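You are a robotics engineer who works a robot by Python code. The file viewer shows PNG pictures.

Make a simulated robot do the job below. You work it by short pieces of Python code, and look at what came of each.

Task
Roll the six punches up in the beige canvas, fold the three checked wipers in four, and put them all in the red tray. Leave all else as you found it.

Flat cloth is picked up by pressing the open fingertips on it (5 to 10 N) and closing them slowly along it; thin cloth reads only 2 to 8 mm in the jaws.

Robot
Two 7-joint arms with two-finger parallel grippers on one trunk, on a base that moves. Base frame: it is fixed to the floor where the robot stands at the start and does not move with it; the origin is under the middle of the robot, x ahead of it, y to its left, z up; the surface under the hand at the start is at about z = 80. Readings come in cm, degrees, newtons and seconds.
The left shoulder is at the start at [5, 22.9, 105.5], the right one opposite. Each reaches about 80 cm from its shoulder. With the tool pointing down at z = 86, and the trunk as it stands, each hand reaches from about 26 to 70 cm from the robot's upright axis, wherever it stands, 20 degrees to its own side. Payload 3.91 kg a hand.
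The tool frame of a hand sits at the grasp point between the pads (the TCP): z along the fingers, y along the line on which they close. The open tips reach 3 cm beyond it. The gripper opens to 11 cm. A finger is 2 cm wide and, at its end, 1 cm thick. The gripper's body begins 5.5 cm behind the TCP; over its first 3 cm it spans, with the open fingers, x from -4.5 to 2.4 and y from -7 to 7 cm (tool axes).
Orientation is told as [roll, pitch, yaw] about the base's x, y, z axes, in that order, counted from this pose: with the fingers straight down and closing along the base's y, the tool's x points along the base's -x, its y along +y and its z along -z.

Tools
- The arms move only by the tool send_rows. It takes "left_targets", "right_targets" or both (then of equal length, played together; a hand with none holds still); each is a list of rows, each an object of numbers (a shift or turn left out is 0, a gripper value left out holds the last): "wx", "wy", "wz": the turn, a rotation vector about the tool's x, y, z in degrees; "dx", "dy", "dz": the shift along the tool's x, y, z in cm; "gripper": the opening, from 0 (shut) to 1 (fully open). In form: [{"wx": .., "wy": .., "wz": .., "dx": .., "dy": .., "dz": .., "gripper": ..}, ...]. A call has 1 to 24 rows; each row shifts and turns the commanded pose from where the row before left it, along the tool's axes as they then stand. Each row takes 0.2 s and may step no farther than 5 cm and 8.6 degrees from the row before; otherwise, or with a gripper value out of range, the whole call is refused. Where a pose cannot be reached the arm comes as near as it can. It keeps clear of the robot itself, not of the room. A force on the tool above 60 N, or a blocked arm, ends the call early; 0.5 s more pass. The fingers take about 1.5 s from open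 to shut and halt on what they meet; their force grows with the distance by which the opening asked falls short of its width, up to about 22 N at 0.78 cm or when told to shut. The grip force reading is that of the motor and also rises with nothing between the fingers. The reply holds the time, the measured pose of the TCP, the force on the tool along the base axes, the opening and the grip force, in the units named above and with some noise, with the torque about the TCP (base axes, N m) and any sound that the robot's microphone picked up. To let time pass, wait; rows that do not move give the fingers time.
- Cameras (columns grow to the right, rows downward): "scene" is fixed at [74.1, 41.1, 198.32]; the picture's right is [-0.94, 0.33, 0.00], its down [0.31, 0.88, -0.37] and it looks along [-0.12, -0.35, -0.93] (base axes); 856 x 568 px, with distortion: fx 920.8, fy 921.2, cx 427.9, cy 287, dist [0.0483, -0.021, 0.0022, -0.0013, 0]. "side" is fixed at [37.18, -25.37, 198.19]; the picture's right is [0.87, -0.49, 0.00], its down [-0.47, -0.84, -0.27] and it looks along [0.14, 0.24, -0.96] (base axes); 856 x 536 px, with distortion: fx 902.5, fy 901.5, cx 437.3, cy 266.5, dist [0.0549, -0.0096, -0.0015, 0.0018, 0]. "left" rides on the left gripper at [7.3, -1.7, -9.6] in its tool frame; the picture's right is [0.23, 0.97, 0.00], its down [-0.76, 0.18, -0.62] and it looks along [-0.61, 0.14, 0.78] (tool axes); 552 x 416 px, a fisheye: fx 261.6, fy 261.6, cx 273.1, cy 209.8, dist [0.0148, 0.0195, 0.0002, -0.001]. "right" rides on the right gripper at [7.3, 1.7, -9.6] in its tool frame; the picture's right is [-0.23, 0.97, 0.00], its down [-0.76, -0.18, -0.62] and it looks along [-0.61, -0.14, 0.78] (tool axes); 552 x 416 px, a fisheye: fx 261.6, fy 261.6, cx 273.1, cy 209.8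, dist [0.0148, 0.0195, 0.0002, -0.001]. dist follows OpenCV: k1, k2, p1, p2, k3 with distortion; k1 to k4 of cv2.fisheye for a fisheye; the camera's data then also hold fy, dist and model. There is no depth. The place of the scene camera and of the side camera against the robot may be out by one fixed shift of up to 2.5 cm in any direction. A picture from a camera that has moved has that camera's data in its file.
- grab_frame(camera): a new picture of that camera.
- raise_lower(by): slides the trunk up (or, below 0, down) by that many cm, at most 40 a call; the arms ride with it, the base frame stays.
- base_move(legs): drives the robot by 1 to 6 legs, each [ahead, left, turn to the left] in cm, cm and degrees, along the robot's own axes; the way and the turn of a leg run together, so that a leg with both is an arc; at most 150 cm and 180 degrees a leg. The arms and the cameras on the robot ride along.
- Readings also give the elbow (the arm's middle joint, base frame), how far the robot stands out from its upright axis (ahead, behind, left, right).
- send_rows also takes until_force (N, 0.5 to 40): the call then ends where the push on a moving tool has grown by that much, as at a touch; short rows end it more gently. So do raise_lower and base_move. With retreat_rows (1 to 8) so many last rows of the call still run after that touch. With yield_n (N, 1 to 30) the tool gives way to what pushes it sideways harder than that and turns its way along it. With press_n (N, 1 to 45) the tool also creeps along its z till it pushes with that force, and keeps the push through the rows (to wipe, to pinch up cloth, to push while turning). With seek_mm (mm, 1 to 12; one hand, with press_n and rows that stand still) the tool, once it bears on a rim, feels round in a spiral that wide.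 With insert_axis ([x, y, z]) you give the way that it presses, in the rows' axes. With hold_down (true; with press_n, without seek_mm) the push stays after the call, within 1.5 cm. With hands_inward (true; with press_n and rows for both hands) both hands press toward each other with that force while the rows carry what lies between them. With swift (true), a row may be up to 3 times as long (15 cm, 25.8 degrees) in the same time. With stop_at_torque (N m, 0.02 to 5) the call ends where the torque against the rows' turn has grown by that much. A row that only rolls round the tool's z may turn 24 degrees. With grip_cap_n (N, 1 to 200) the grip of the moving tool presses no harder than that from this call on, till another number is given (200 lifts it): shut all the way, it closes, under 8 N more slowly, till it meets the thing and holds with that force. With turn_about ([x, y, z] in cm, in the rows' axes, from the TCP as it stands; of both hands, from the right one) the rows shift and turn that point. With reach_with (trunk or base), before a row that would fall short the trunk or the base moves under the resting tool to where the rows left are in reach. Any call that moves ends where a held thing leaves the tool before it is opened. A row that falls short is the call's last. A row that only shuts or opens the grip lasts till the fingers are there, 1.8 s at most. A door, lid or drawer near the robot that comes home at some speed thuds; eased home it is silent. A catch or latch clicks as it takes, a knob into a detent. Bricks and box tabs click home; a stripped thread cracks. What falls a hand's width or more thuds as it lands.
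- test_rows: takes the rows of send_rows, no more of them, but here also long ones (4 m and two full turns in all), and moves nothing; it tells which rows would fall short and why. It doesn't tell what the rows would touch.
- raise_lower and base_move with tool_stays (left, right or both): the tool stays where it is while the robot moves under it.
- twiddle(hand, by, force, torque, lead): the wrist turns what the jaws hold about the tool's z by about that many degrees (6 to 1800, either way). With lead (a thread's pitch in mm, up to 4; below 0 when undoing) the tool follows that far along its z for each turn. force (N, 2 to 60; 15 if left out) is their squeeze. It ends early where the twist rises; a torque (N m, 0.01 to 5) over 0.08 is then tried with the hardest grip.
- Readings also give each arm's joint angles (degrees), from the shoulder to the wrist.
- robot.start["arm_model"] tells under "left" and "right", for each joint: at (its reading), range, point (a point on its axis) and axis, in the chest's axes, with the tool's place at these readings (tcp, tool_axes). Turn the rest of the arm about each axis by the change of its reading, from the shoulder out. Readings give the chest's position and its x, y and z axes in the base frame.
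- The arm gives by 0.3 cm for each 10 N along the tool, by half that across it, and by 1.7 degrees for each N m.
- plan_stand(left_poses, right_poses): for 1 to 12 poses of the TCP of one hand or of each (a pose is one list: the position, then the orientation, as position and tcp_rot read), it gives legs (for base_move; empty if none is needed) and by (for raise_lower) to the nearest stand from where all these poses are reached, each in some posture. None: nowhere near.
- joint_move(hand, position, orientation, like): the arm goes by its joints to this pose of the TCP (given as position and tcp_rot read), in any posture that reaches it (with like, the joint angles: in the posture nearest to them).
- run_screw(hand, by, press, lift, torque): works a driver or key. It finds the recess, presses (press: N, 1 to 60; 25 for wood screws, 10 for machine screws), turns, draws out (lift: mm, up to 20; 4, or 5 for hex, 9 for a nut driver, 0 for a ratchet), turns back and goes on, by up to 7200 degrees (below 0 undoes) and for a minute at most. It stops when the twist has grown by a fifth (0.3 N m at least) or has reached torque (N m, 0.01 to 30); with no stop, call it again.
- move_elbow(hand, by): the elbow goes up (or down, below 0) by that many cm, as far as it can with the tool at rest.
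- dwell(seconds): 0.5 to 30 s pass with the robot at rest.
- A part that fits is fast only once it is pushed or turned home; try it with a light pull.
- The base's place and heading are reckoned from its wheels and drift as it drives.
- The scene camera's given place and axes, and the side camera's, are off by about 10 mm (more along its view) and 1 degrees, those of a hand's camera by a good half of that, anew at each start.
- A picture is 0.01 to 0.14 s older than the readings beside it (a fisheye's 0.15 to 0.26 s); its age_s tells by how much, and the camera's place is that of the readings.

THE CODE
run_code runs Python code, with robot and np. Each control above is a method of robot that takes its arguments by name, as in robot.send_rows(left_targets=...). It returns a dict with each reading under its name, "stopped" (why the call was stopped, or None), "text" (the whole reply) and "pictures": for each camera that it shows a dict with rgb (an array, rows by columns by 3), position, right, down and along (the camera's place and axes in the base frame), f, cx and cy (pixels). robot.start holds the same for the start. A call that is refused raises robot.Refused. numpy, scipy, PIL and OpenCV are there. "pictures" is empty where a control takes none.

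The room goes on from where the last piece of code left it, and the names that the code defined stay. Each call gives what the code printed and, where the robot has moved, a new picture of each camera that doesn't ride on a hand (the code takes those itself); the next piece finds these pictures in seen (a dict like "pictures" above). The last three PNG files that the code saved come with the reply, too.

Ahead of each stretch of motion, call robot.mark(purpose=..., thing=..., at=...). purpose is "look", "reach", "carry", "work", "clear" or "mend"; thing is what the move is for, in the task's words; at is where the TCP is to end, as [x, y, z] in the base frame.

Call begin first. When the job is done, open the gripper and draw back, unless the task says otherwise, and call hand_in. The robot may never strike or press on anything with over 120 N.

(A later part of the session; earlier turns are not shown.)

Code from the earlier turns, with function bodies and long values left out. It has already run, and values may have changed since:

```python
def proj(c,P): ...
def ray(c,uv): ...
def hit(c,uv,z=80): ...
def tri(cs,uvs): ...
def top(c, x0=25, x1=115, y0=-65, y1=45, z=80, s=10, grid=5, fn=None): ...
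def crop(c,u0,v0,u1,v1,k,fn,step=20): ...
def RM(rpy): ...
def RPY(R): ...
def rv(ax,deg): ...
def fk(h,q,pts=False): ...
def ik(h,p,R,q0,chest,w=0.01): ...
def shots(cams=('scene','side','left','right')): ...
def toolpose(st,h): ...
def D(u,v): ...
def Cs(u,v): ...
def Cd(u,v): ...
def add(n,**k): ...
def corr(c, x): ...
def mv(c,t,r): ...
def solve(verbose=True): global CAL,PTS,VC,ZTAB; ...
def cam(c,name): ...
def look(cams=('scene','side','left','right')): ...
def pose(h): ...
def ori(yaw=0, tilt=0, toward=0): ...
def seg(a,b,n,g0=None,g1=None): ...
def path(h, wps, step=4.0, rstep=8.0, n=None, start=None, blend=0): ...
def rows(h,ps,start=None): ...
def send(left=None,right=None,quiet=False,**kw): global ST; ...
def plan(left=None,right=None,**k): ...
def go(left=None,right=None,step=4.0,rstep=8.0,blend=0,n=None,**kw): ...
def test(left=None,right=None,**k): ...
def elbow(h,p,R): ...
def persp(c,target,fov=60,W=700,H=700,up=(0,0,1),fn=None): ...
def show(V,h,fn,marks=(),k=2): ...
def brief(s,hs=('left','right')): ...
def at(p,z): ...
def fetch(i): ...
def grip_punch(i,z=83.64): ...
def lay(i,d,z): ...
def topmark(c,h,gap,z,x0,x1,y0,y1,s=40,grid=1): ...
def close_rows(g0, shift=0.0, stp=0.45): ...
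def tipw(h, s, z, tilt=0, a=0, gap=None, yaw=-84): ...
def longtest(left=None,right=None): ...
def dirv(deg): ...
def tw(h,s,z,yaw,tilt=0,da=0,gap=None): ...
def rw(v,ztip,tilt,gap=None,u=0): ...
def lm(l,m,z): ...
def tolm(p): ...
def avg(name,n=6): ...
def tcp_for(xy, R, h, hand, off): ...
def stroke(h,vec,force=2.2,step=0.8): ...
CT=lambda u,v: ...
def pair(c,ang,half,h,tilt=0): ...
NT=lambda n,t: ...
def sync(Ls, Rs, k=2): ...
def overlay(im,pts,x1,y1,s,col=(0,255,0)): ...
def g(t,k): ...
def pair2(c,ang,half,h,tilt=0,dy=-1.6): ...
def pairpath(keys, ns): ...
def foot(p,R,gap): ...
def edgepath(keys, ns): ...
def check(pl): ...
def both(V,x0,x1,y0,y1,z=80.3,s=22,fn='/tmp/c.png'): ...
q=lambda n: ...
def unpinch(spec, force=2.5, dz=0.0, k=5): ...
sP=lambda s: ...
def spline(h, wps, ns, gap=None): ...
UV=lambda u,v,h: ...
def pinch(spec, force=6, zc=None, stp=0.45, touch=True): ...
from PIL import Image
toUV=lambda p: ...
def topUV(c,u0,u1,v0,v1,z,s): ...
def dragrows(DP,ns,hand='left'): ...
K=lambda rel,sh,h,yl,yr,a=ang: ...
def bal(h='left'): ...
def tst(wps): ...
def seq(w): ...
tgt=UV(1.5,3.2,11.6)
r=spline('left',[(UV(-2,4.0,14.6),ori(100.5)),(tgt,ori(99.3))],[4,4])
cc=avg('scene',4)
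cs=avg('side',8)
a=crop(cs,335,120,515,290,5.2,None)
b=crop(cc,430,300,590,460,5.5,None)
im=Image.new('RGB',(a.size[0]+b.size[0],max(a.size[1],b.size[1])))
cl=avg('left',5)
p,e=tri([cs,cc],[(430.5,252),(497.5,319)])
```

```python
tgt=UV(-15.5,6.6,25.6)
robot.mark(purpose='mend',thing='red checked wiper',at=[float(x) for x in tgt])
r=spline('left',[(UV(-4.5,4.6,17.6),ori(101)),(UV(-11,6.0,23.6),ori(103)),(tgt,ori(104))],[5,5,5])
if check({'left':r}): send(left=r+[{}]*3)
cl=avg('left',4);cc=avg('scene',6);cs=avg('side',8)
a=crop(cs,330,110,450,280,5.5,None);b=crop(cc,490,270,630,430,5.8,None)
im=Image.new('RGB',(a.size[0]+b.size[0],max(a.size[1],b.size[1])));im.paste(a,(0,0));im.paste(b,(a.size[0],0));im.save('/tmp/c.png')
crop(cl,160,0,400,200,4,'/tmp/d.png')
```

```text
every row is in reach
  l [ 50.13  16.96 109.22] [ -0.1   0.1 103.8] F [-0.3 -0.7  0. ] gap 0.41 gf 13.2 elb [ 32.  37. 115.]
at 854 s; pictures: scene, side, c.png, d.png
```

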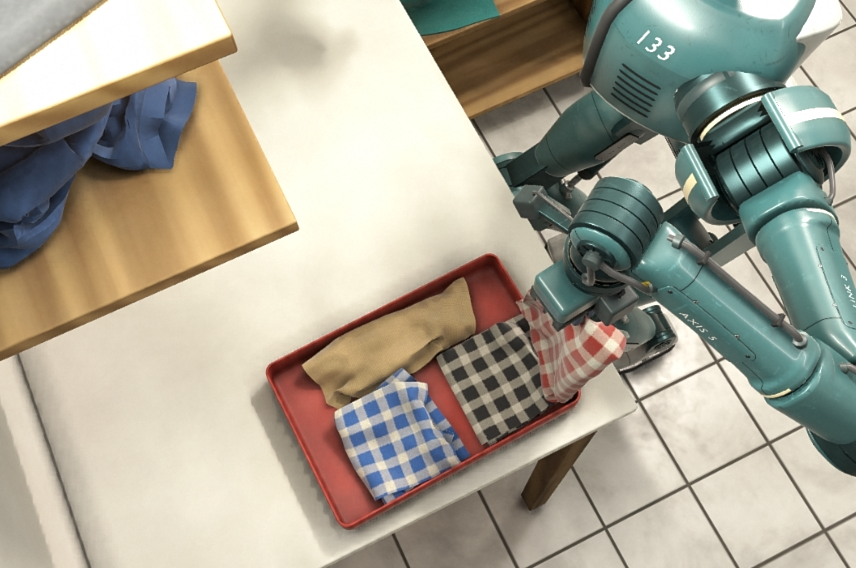

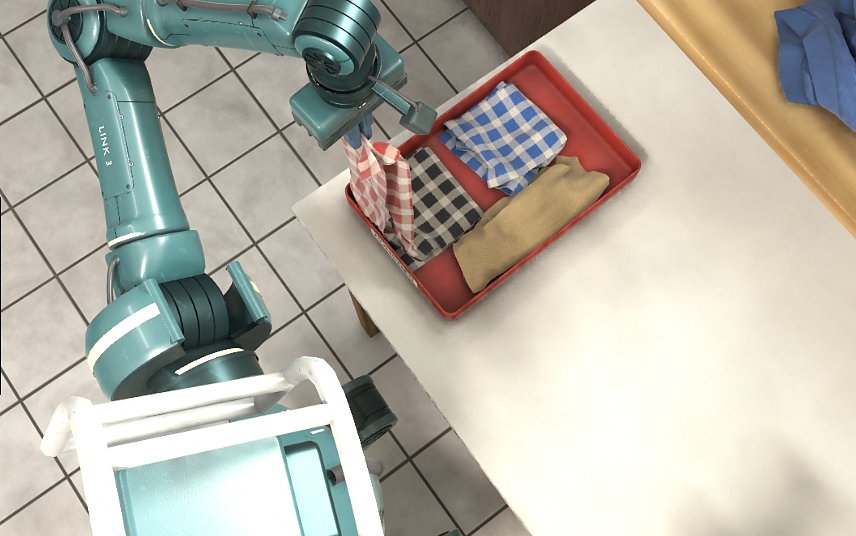

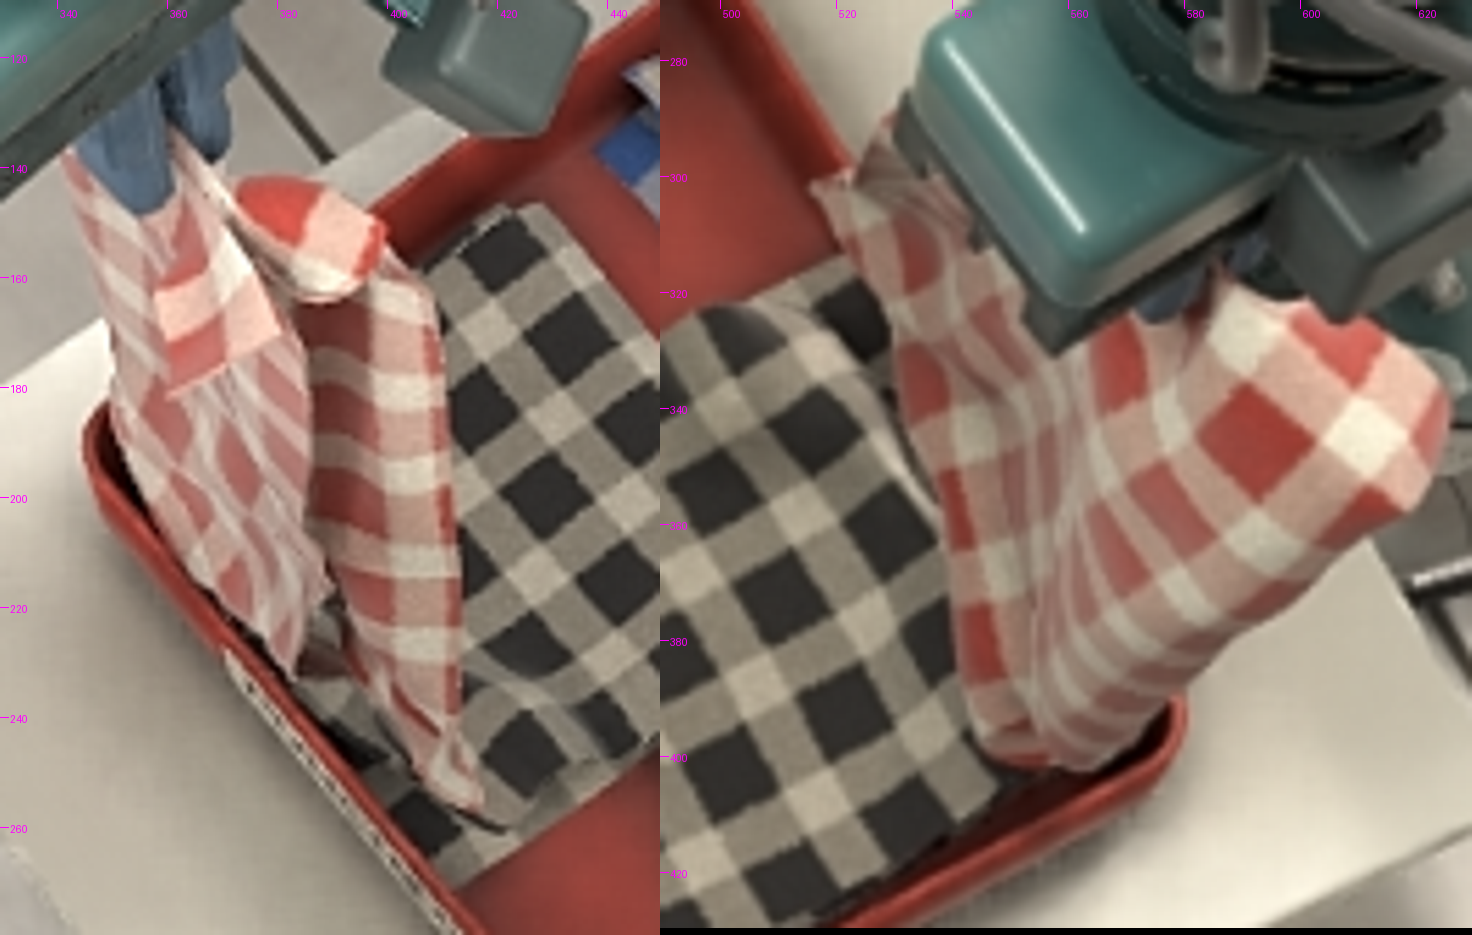

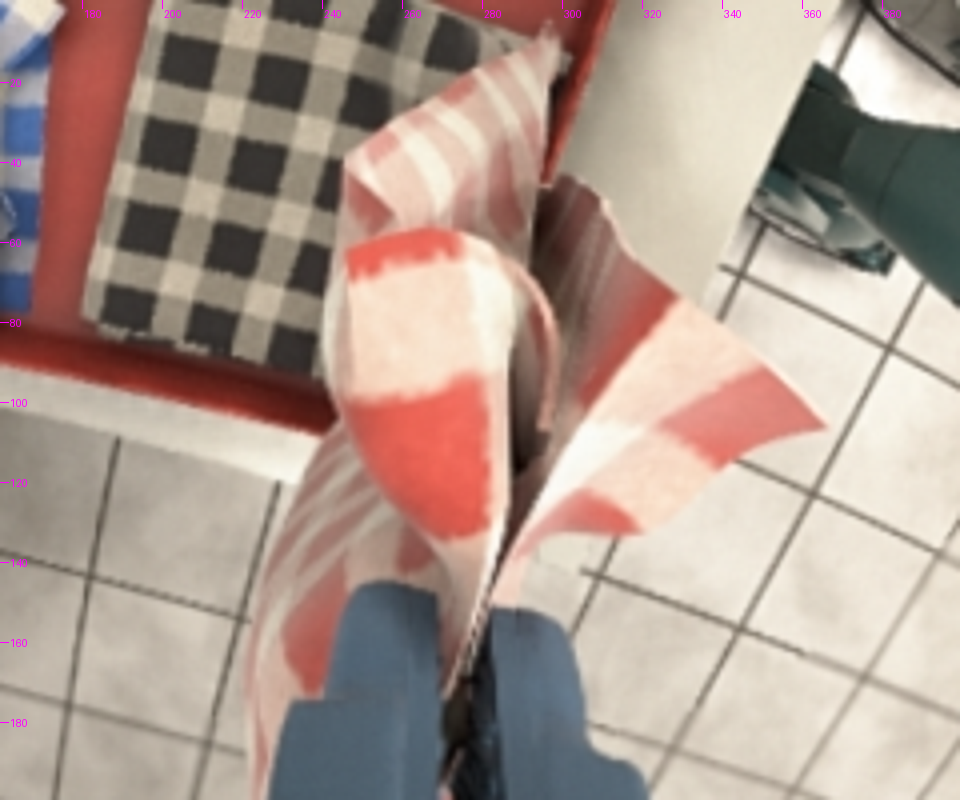

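```python
tgt=UV(-4.5,5.6,21.6)
robot.mark(purpose='work',thing='red checked wiper',at=[float(x) for x in tgt])
r=spline('left',[(UV(-15.2,6.5,23.5),ori(104)),(UV(-12.5,6.4,22.9),ori(104)),(UV(-8.5,6.0,22.4),ori(103)),(tgt,ori(102))],[3,3,4,5])
if check({'left':r}): send(left=r+[{}]*2)
def peek(u0=-19,u1=8):
    global cl,cc,cs
    cl=avg('left',3);cc=avg('scene',5);cs=avg('side',6)
    a=topUV(cs,u0,u1,-8,14,82.3,34);b=topUV(cl,u0,u1,-8,14,82.3,34)
    Image.fromarray(np.hstack([a,b])).save('/tmp/c.png')
    a=crop(cs,345,100,535,290,5,None);b=crop(cc,410,300,590,480,5,None)
    im=Image.new('RGB',(a.size[0]+b.size[0],max(a.size[1],b.size[1])));im.paste(a,(0,0));im.paste(b,(a.size[0],0));im.save('/tmp/d.png')
peek()
```

```text
every row is in reach
  l [ 61.13  17.7  105.15] [ -0.2   0.1 102.4] F [-0.3 -0.4 -0.3] gap 0.41 gf 13.4 elb [ 38.  34. 116.]
at 858 s; pictures: scene, side, c.png, d.png
```

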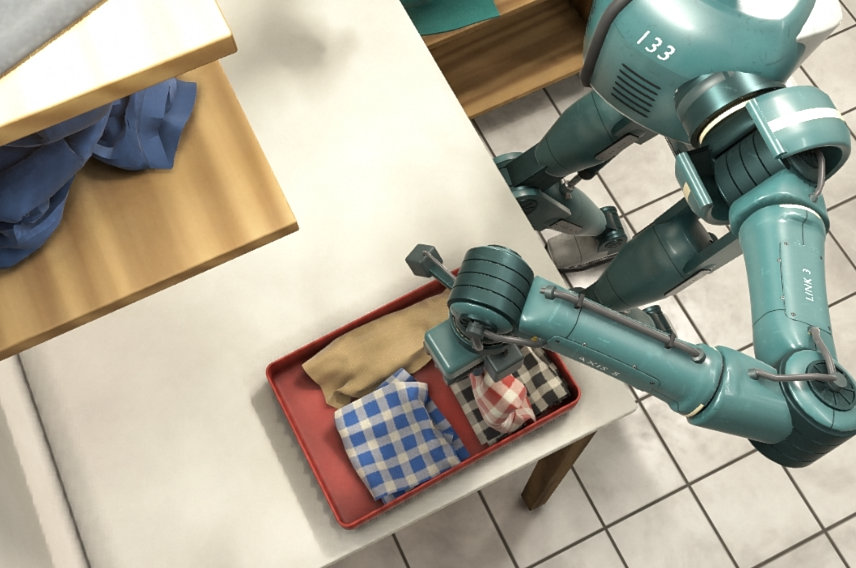

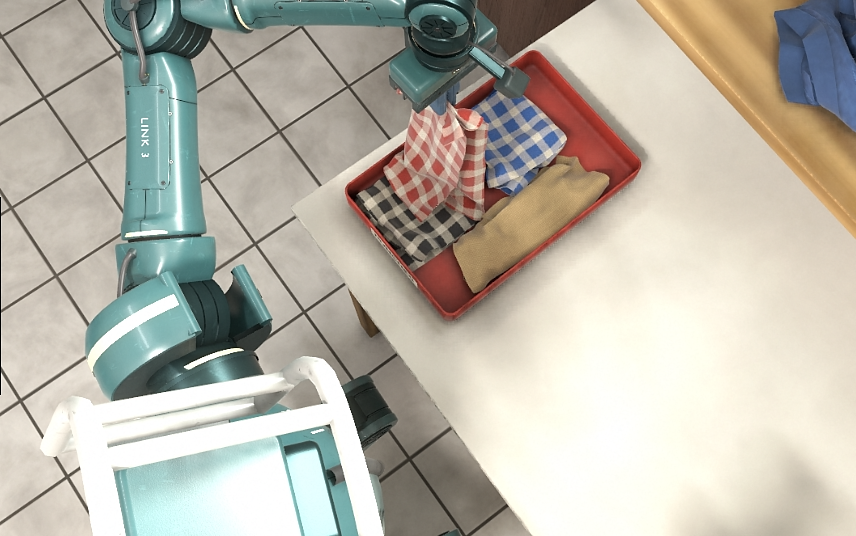

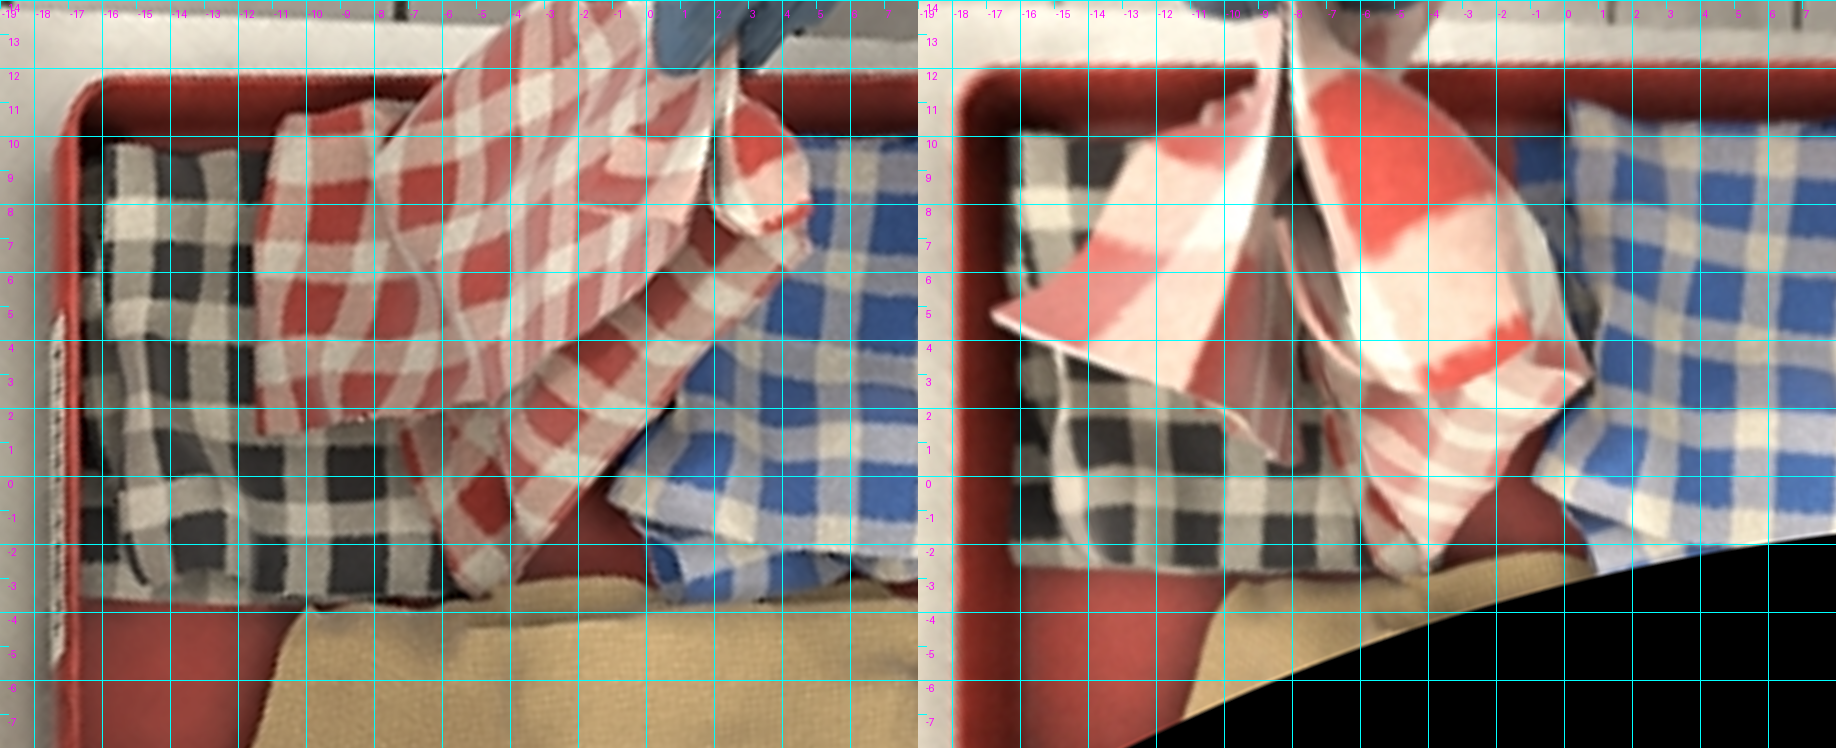

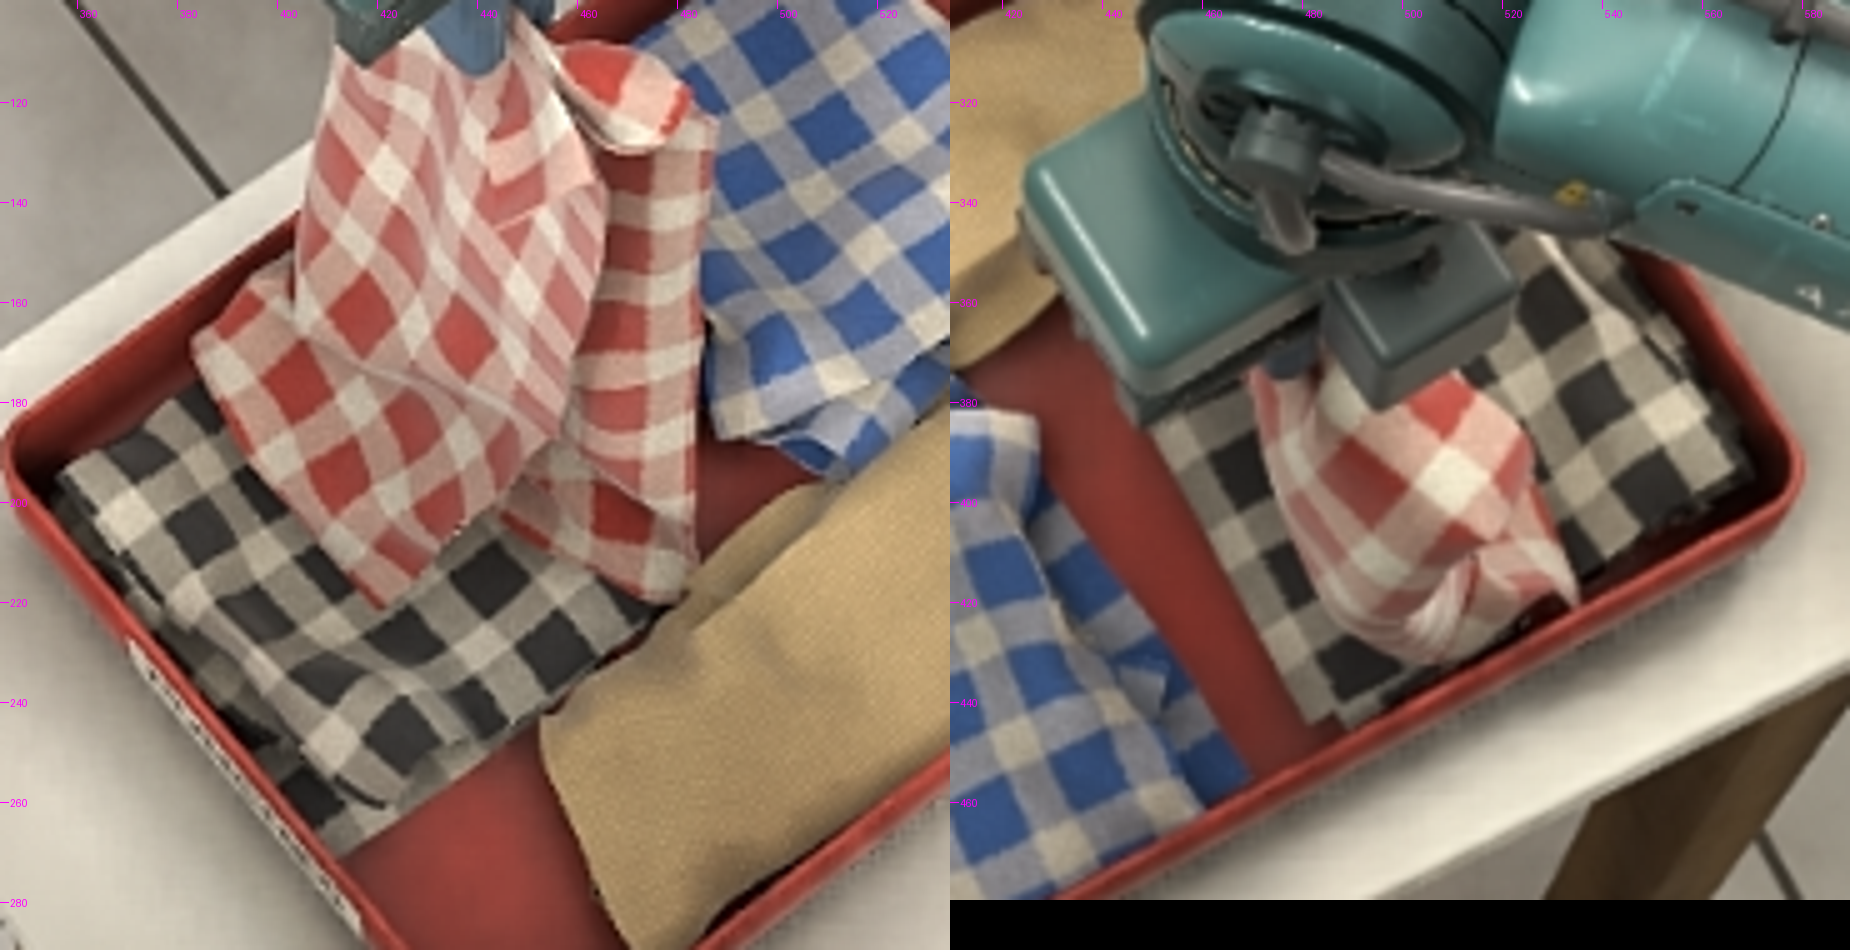

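```python
tgt=np.array([64.3,-33.0,109.3])
robot.mark(purpose='mend',thing='red checked wiper',at=[float(x) for x in tgt])
r=spline('left',[(UV(-7,5.2,26.5),ori(98)),(np.array([59.5,8,114]),ori(76)),(np.array([61,-10,113.5]),ori(42)),(np.array([63.5,-26,111]),ori(16)),(tgt,ori(8))],[4,4,6,6,4])
if check({'left':r}): send(left=r+[{}]*3)
V=look()
Image.fromarray(np.hstack([V['left']['rgb'],V['right']['rgb']])).resize((1656,624)).save('/tmp/h.png')
```

```text
left hand would fall short: row 22, 23, 24 (row 22: joint 2 at its end (1 is at the shoulder); short by 1.0 cm and 1.0 degrees; the last pose is in reach with the trunk moved by 20.0 cm; with reach_with the robot looks for a place from which the rows are in reach)
at 858 s; pictures: scene, side, h.png
```

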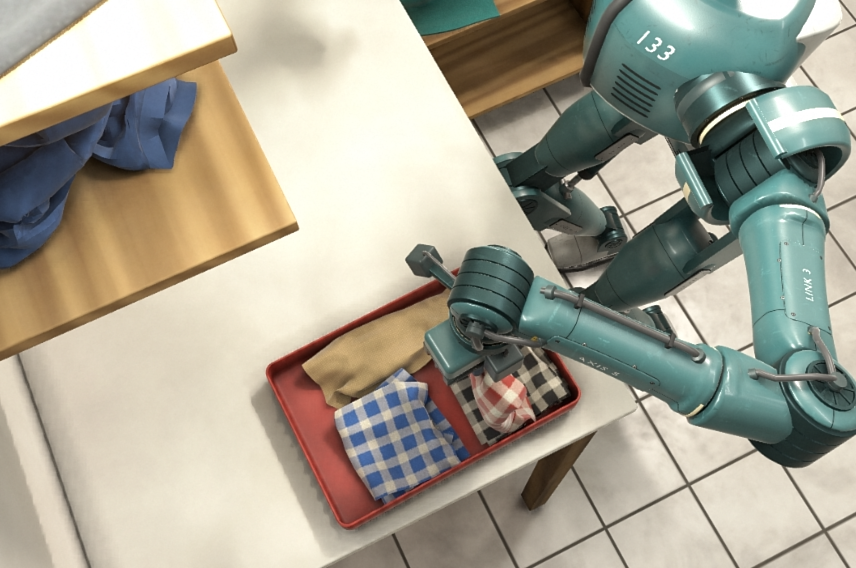

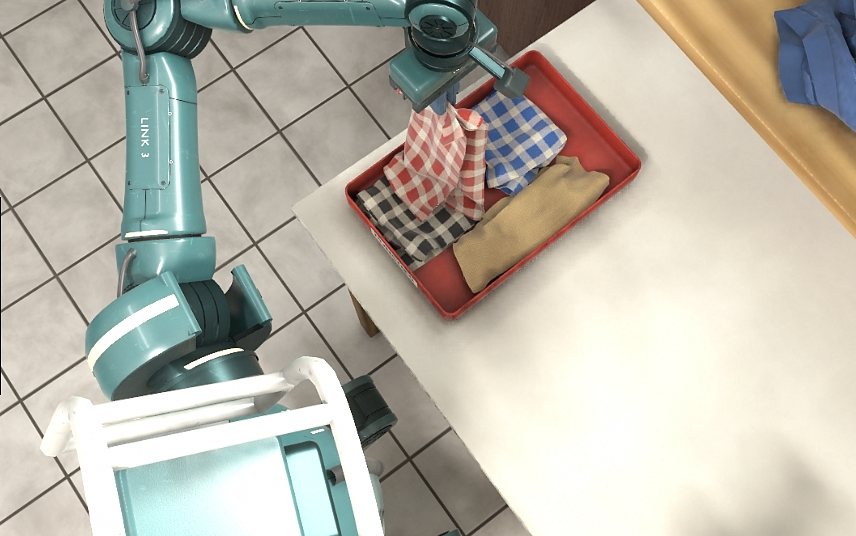

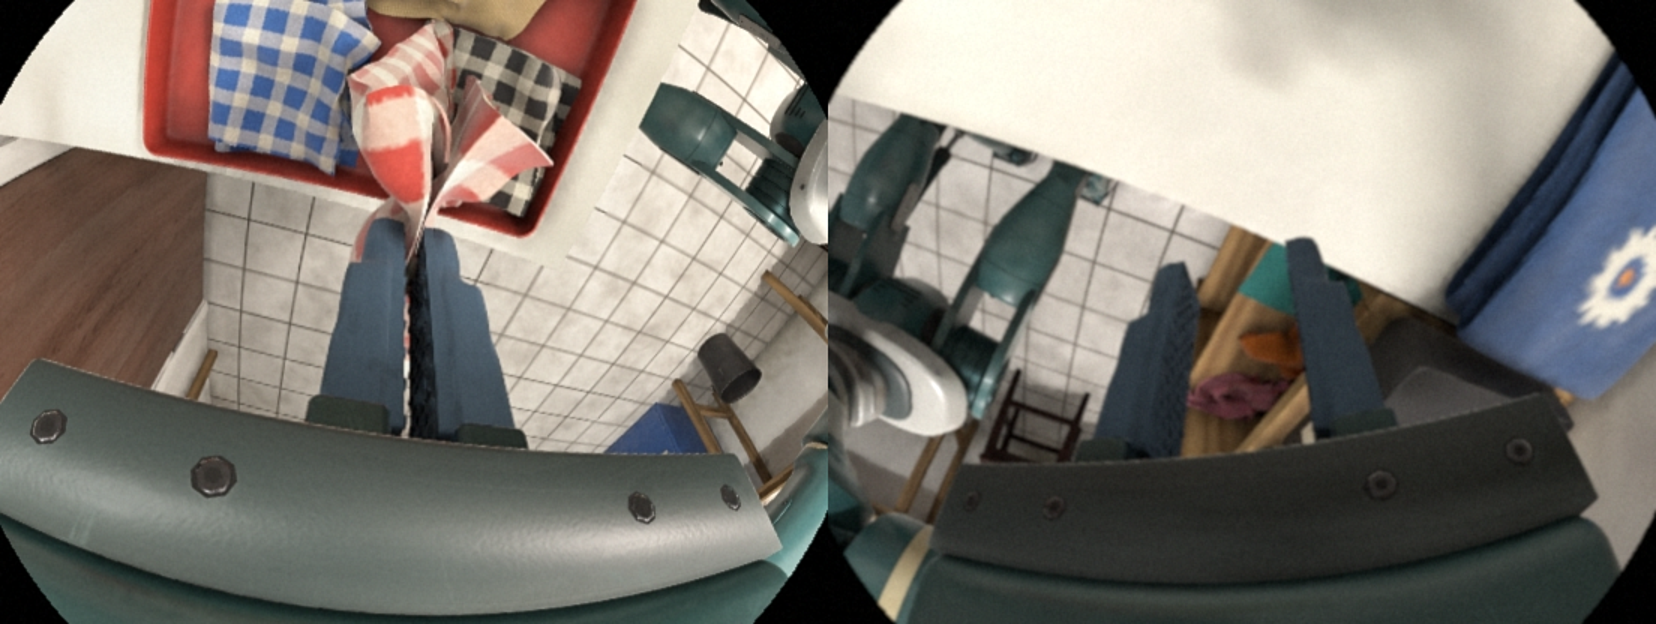

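```python
tgt=np.array([65.0,-30.6,108.6])
robot.mark(purpose='mend',thing='red checked wiper',at=[float(x) for x in tgt])
r=spline('left',[(UV(-7,5.2,26.5),ori(98)),(np.array([59.5,8,114]),ori(75)),(np.array([61.5,-10,113.3]),ori(39)),(np.array([64.2,-24.5,110.5]),ori(12)),(tgt,ori(4))],[4,4,6,6,4])
if check({'left':r}): send(left=r+[{}]*3)
V=look()
Image.fromarray(np.hstack([V['left']['rgb'],V['right']['rgb']])).resize((1656,624)).save('/tmp/h.png')
```

```text
left hand would fall short: row 23, 24 (row 23: the arm would meet the robot's body; short by 0.7 cm and 1.0 degrees; the last pose is in reach with the trunk moved by 5.0 cm; with reach_with the robot looks for a place from which the rows are in reach)
at 858 s; pictures: scene, side, h.png
```

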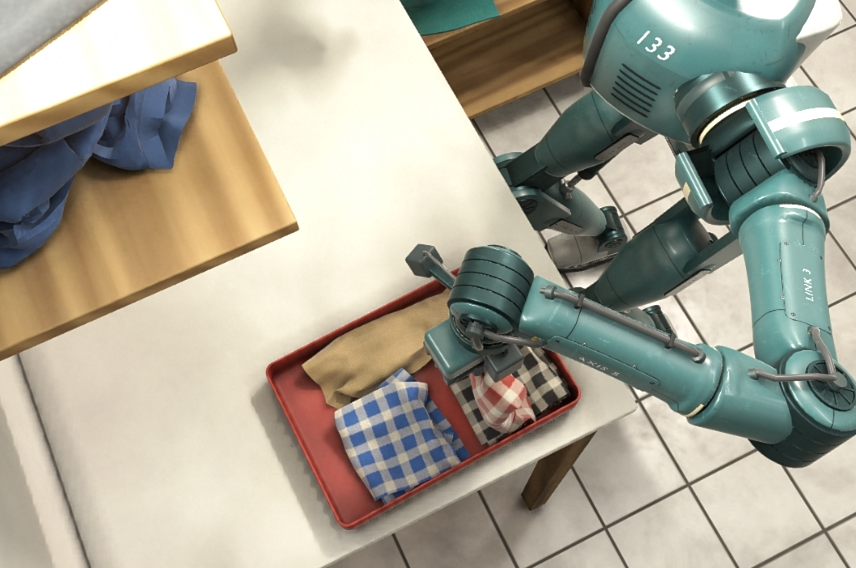

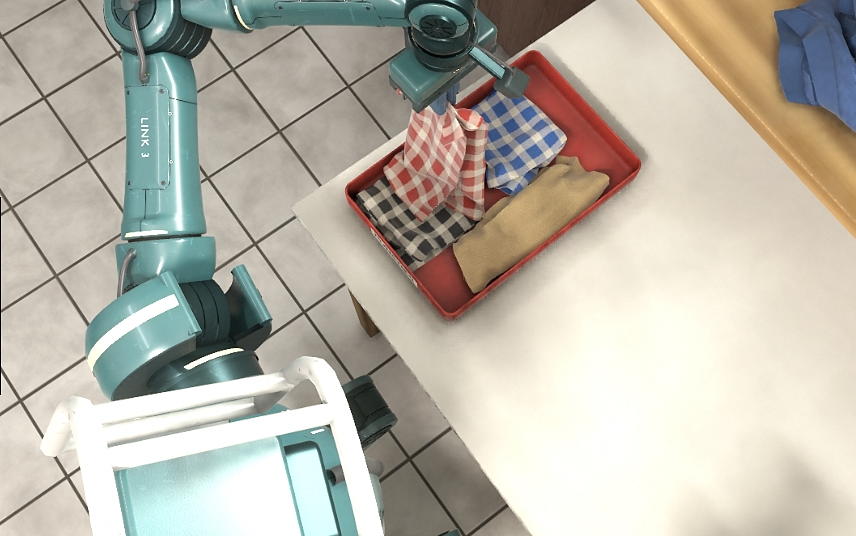

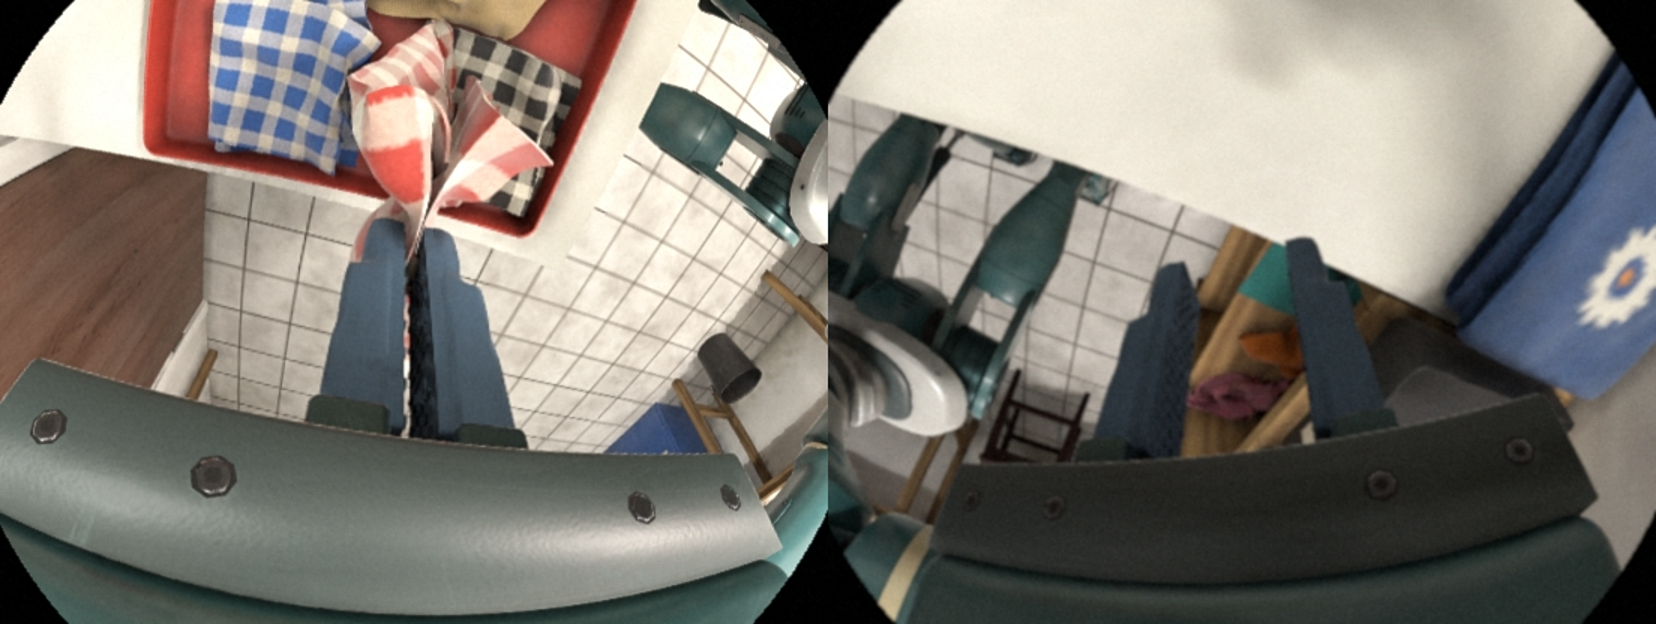

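```python
tgt=np.array([64.8,-31.5,108.6])
r=spline('left',[(UV(-7,5.2,26.5),ori(98)),(np.array([59.5,8,114]),ori(75)),(np.array([61.5,-10,113.3]),ori(39,3,-90)),(np.array([64.0,-25,110.5]),ori(12,11,-90)),(tgt,ori(4,15,-90))],[4,4,6,6,4])
if check({'left':r}):
    robot.mark(purpose='mend',thing='red checked wiper',at=[float(x) for x in tgt])
    send(left=r+[{}]*3)
V=look()
Image.fromarray(np.hstack([V['left']['rgb'],V['right']['rgb']])).resize((1656,624)).save('/tmp/h.png')
```

```text
every row is in reach
  l [ 64.58 -31.53 108.39] [-14.6   1.3   3.9] F [-0.6 -0.3  0. ] gap 0.37 gf 22.0 elb [ 50.  -2. 119.]
at 865 s; pictures: scene, side, h.png
```

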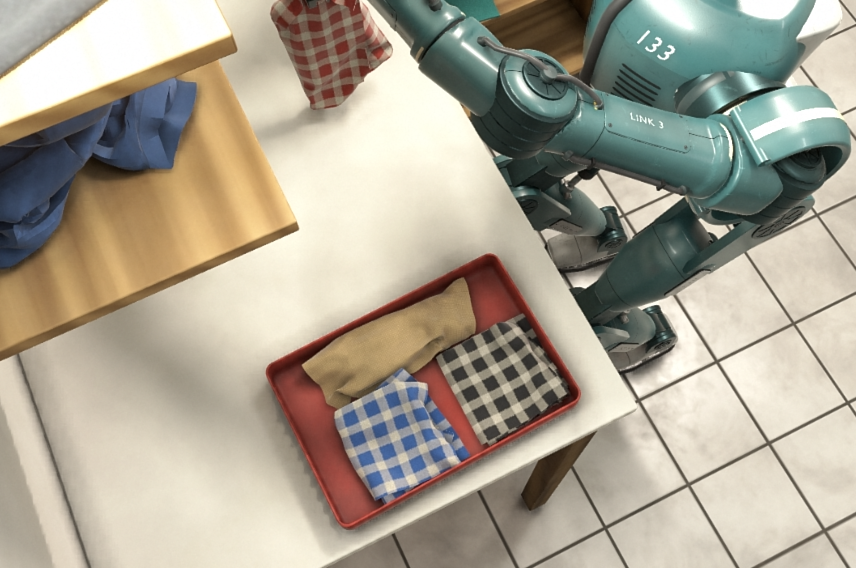

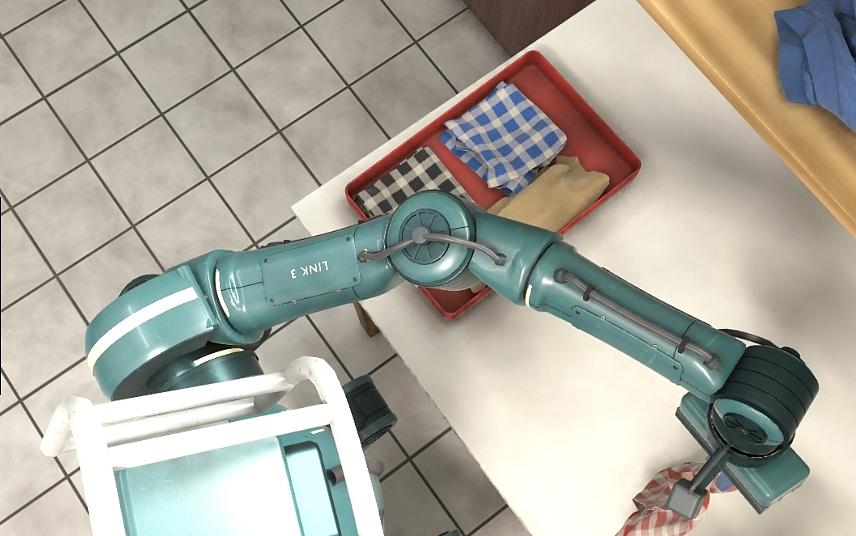

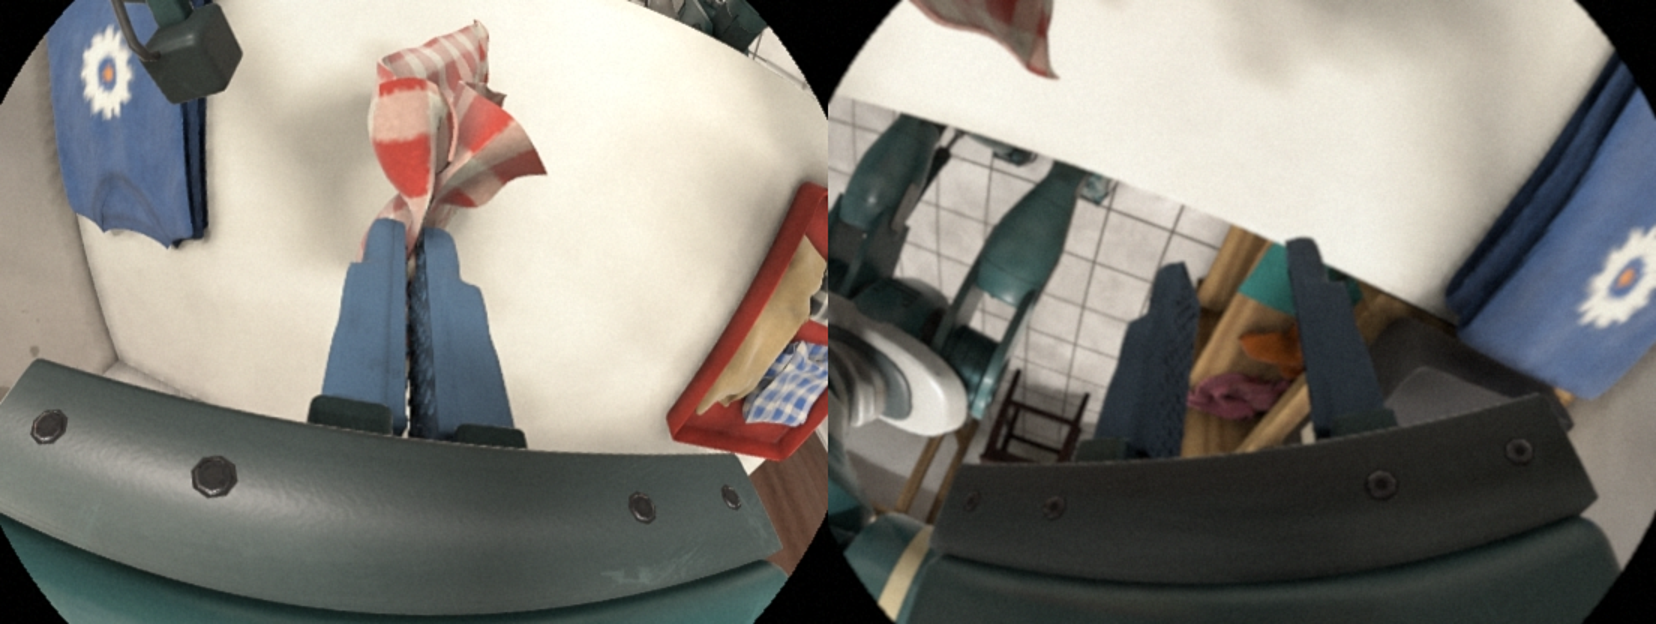

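```python
H=lambda x,y,h:np.array([x,y,83.3+h])
tgt=H(65.0,-11.0,3.6)
robot.mark(purpose='mend',thing='red checked wiper',at=[float(x) for x in tgt])
r=spline('left',[(H(64.8,-30.2,22.6),ori(4,13,-90)),(H(64.9,-26.8,20.3),ori(3,9,-90)),(H(65,-21.8,15.8),ori(2,4,-90)),(H(65,-16.2,9.8),ori(0)),(tgt,ori(0))],[3,3,4,4,5])
if check({'left':r}): send(left=r+[{}])
V=look()
both(V,50,80,-40,2,z=80.5,s=22,fn='/tmp/c.png')
cl=avg('left',4);Image.fromarray(cl['rgb']).resize((1104,832),Image.LANCZOS).save('/tmp/d.png')
```

```text
every row is in reach
  l [ 65.13 -11.04  86.79] [-0.3 -0.1 -0.2] F [-0.2 -0.4 -0.2] gap 0.37 gf 22.3 elb [ 53.  16. 112.]
at 869 s; pictures: scene, side, c.png, d.png
```

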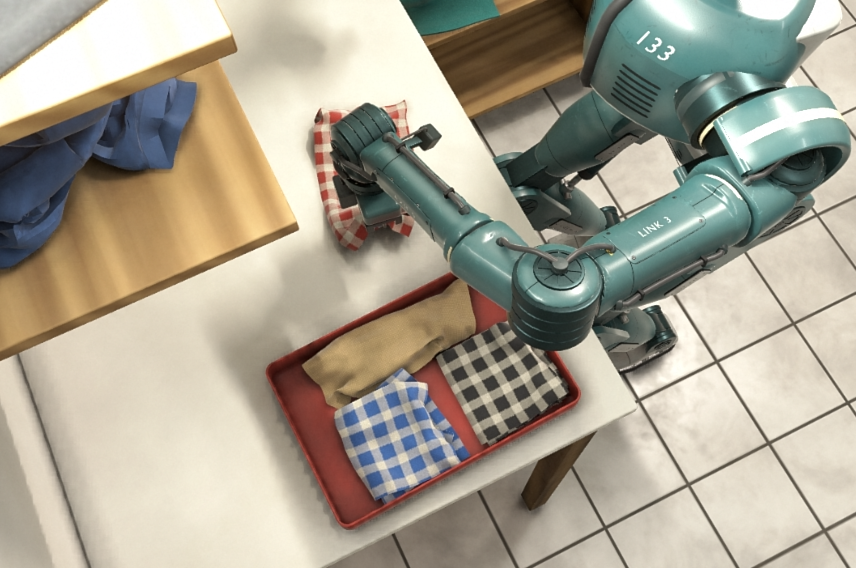

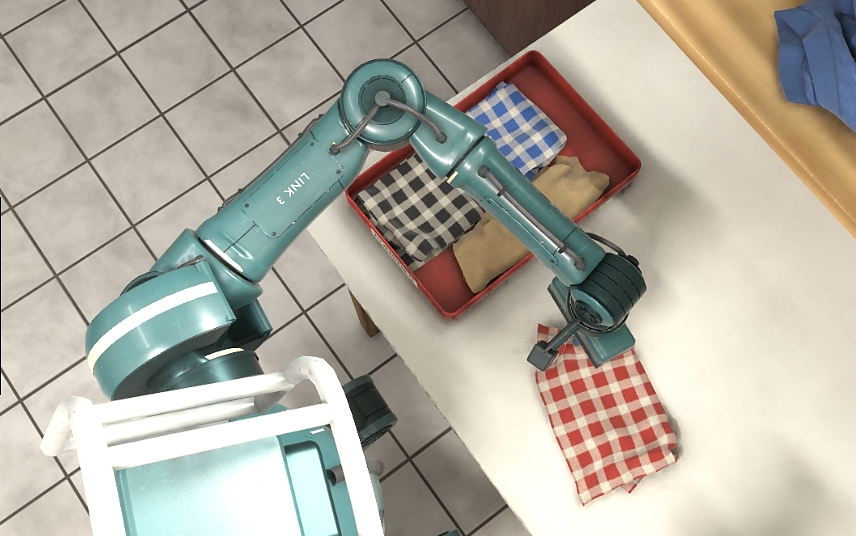

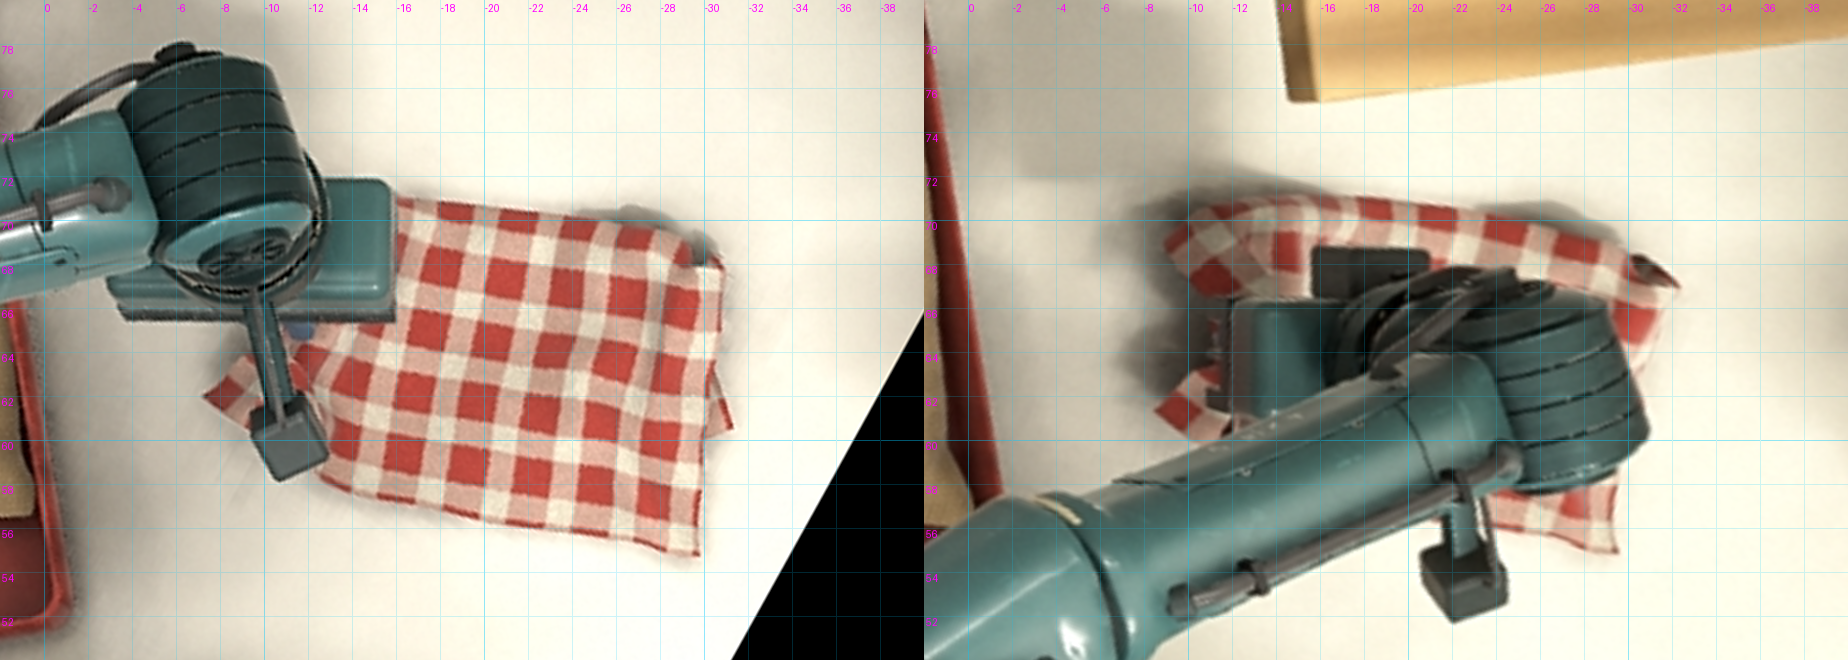

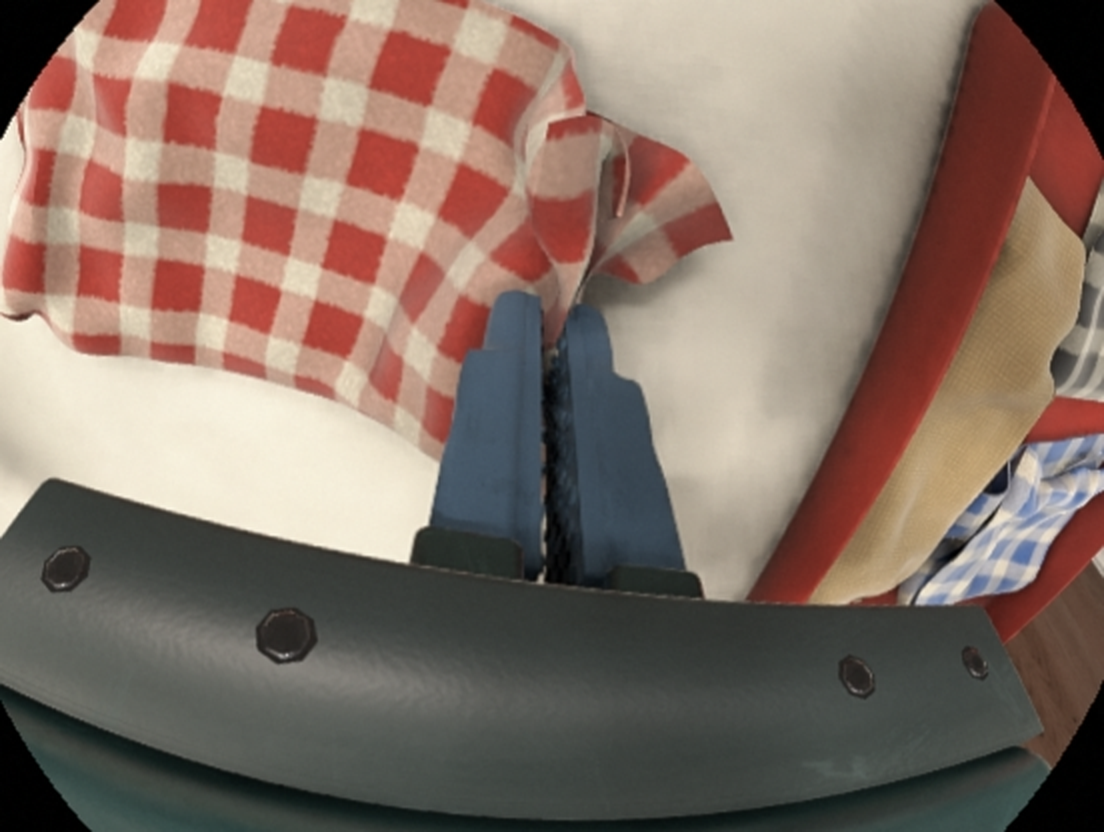

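```python
RB=ori(-94)
robot.mark(purpose='mend',thing='red checked wiper, under corner',at=[61.3,-31.8,86.0])
l=spline('left',[(H(65.0,-10.2,1.5),ori(0))],[10])
r=spline('right',[(np.array([57.5,-38,91.5]),ori(-113)),(np.array([61.3,-31.8,86.0]),RB)],[5,5],gap=0)
if check({'left':l,'right':r}): send(left=l+[{}],right=r+[{}])
cr=avg('right',6);cs=avg('side',4)
im=top(cr,x0=50,x1=74,y0=-40,y1=-18,z=80.2,s=45,grid=2)
im=overlay(im,foot(np.array([61.3,-31.3,83]),RB,0),74,-18,45);Image.fromarray(im).save('/tmp/c.png')
Image.fromarray(cr['rgb']).resize((1104,832),Image.LANCZOS).save('/tmp/d.png')
```

```text
every row is in reach
  l [ 65.02 -10.26  84.82] [ 0.4  0.2 -0.2] F [-0.3 -0.5  0.2] gap 0.37 gf 22.0 elb [ 53.  16. 111.]
  r [ 61.28 -31.77  85.94] [ -0.2   0.  -94.1] F [-0.3 -0.2  0.4] gap 0.0 gf 17.6 elb [ 47. -58. 110.]
at 872 s; pictures: scene, side, c.png, d.png
```

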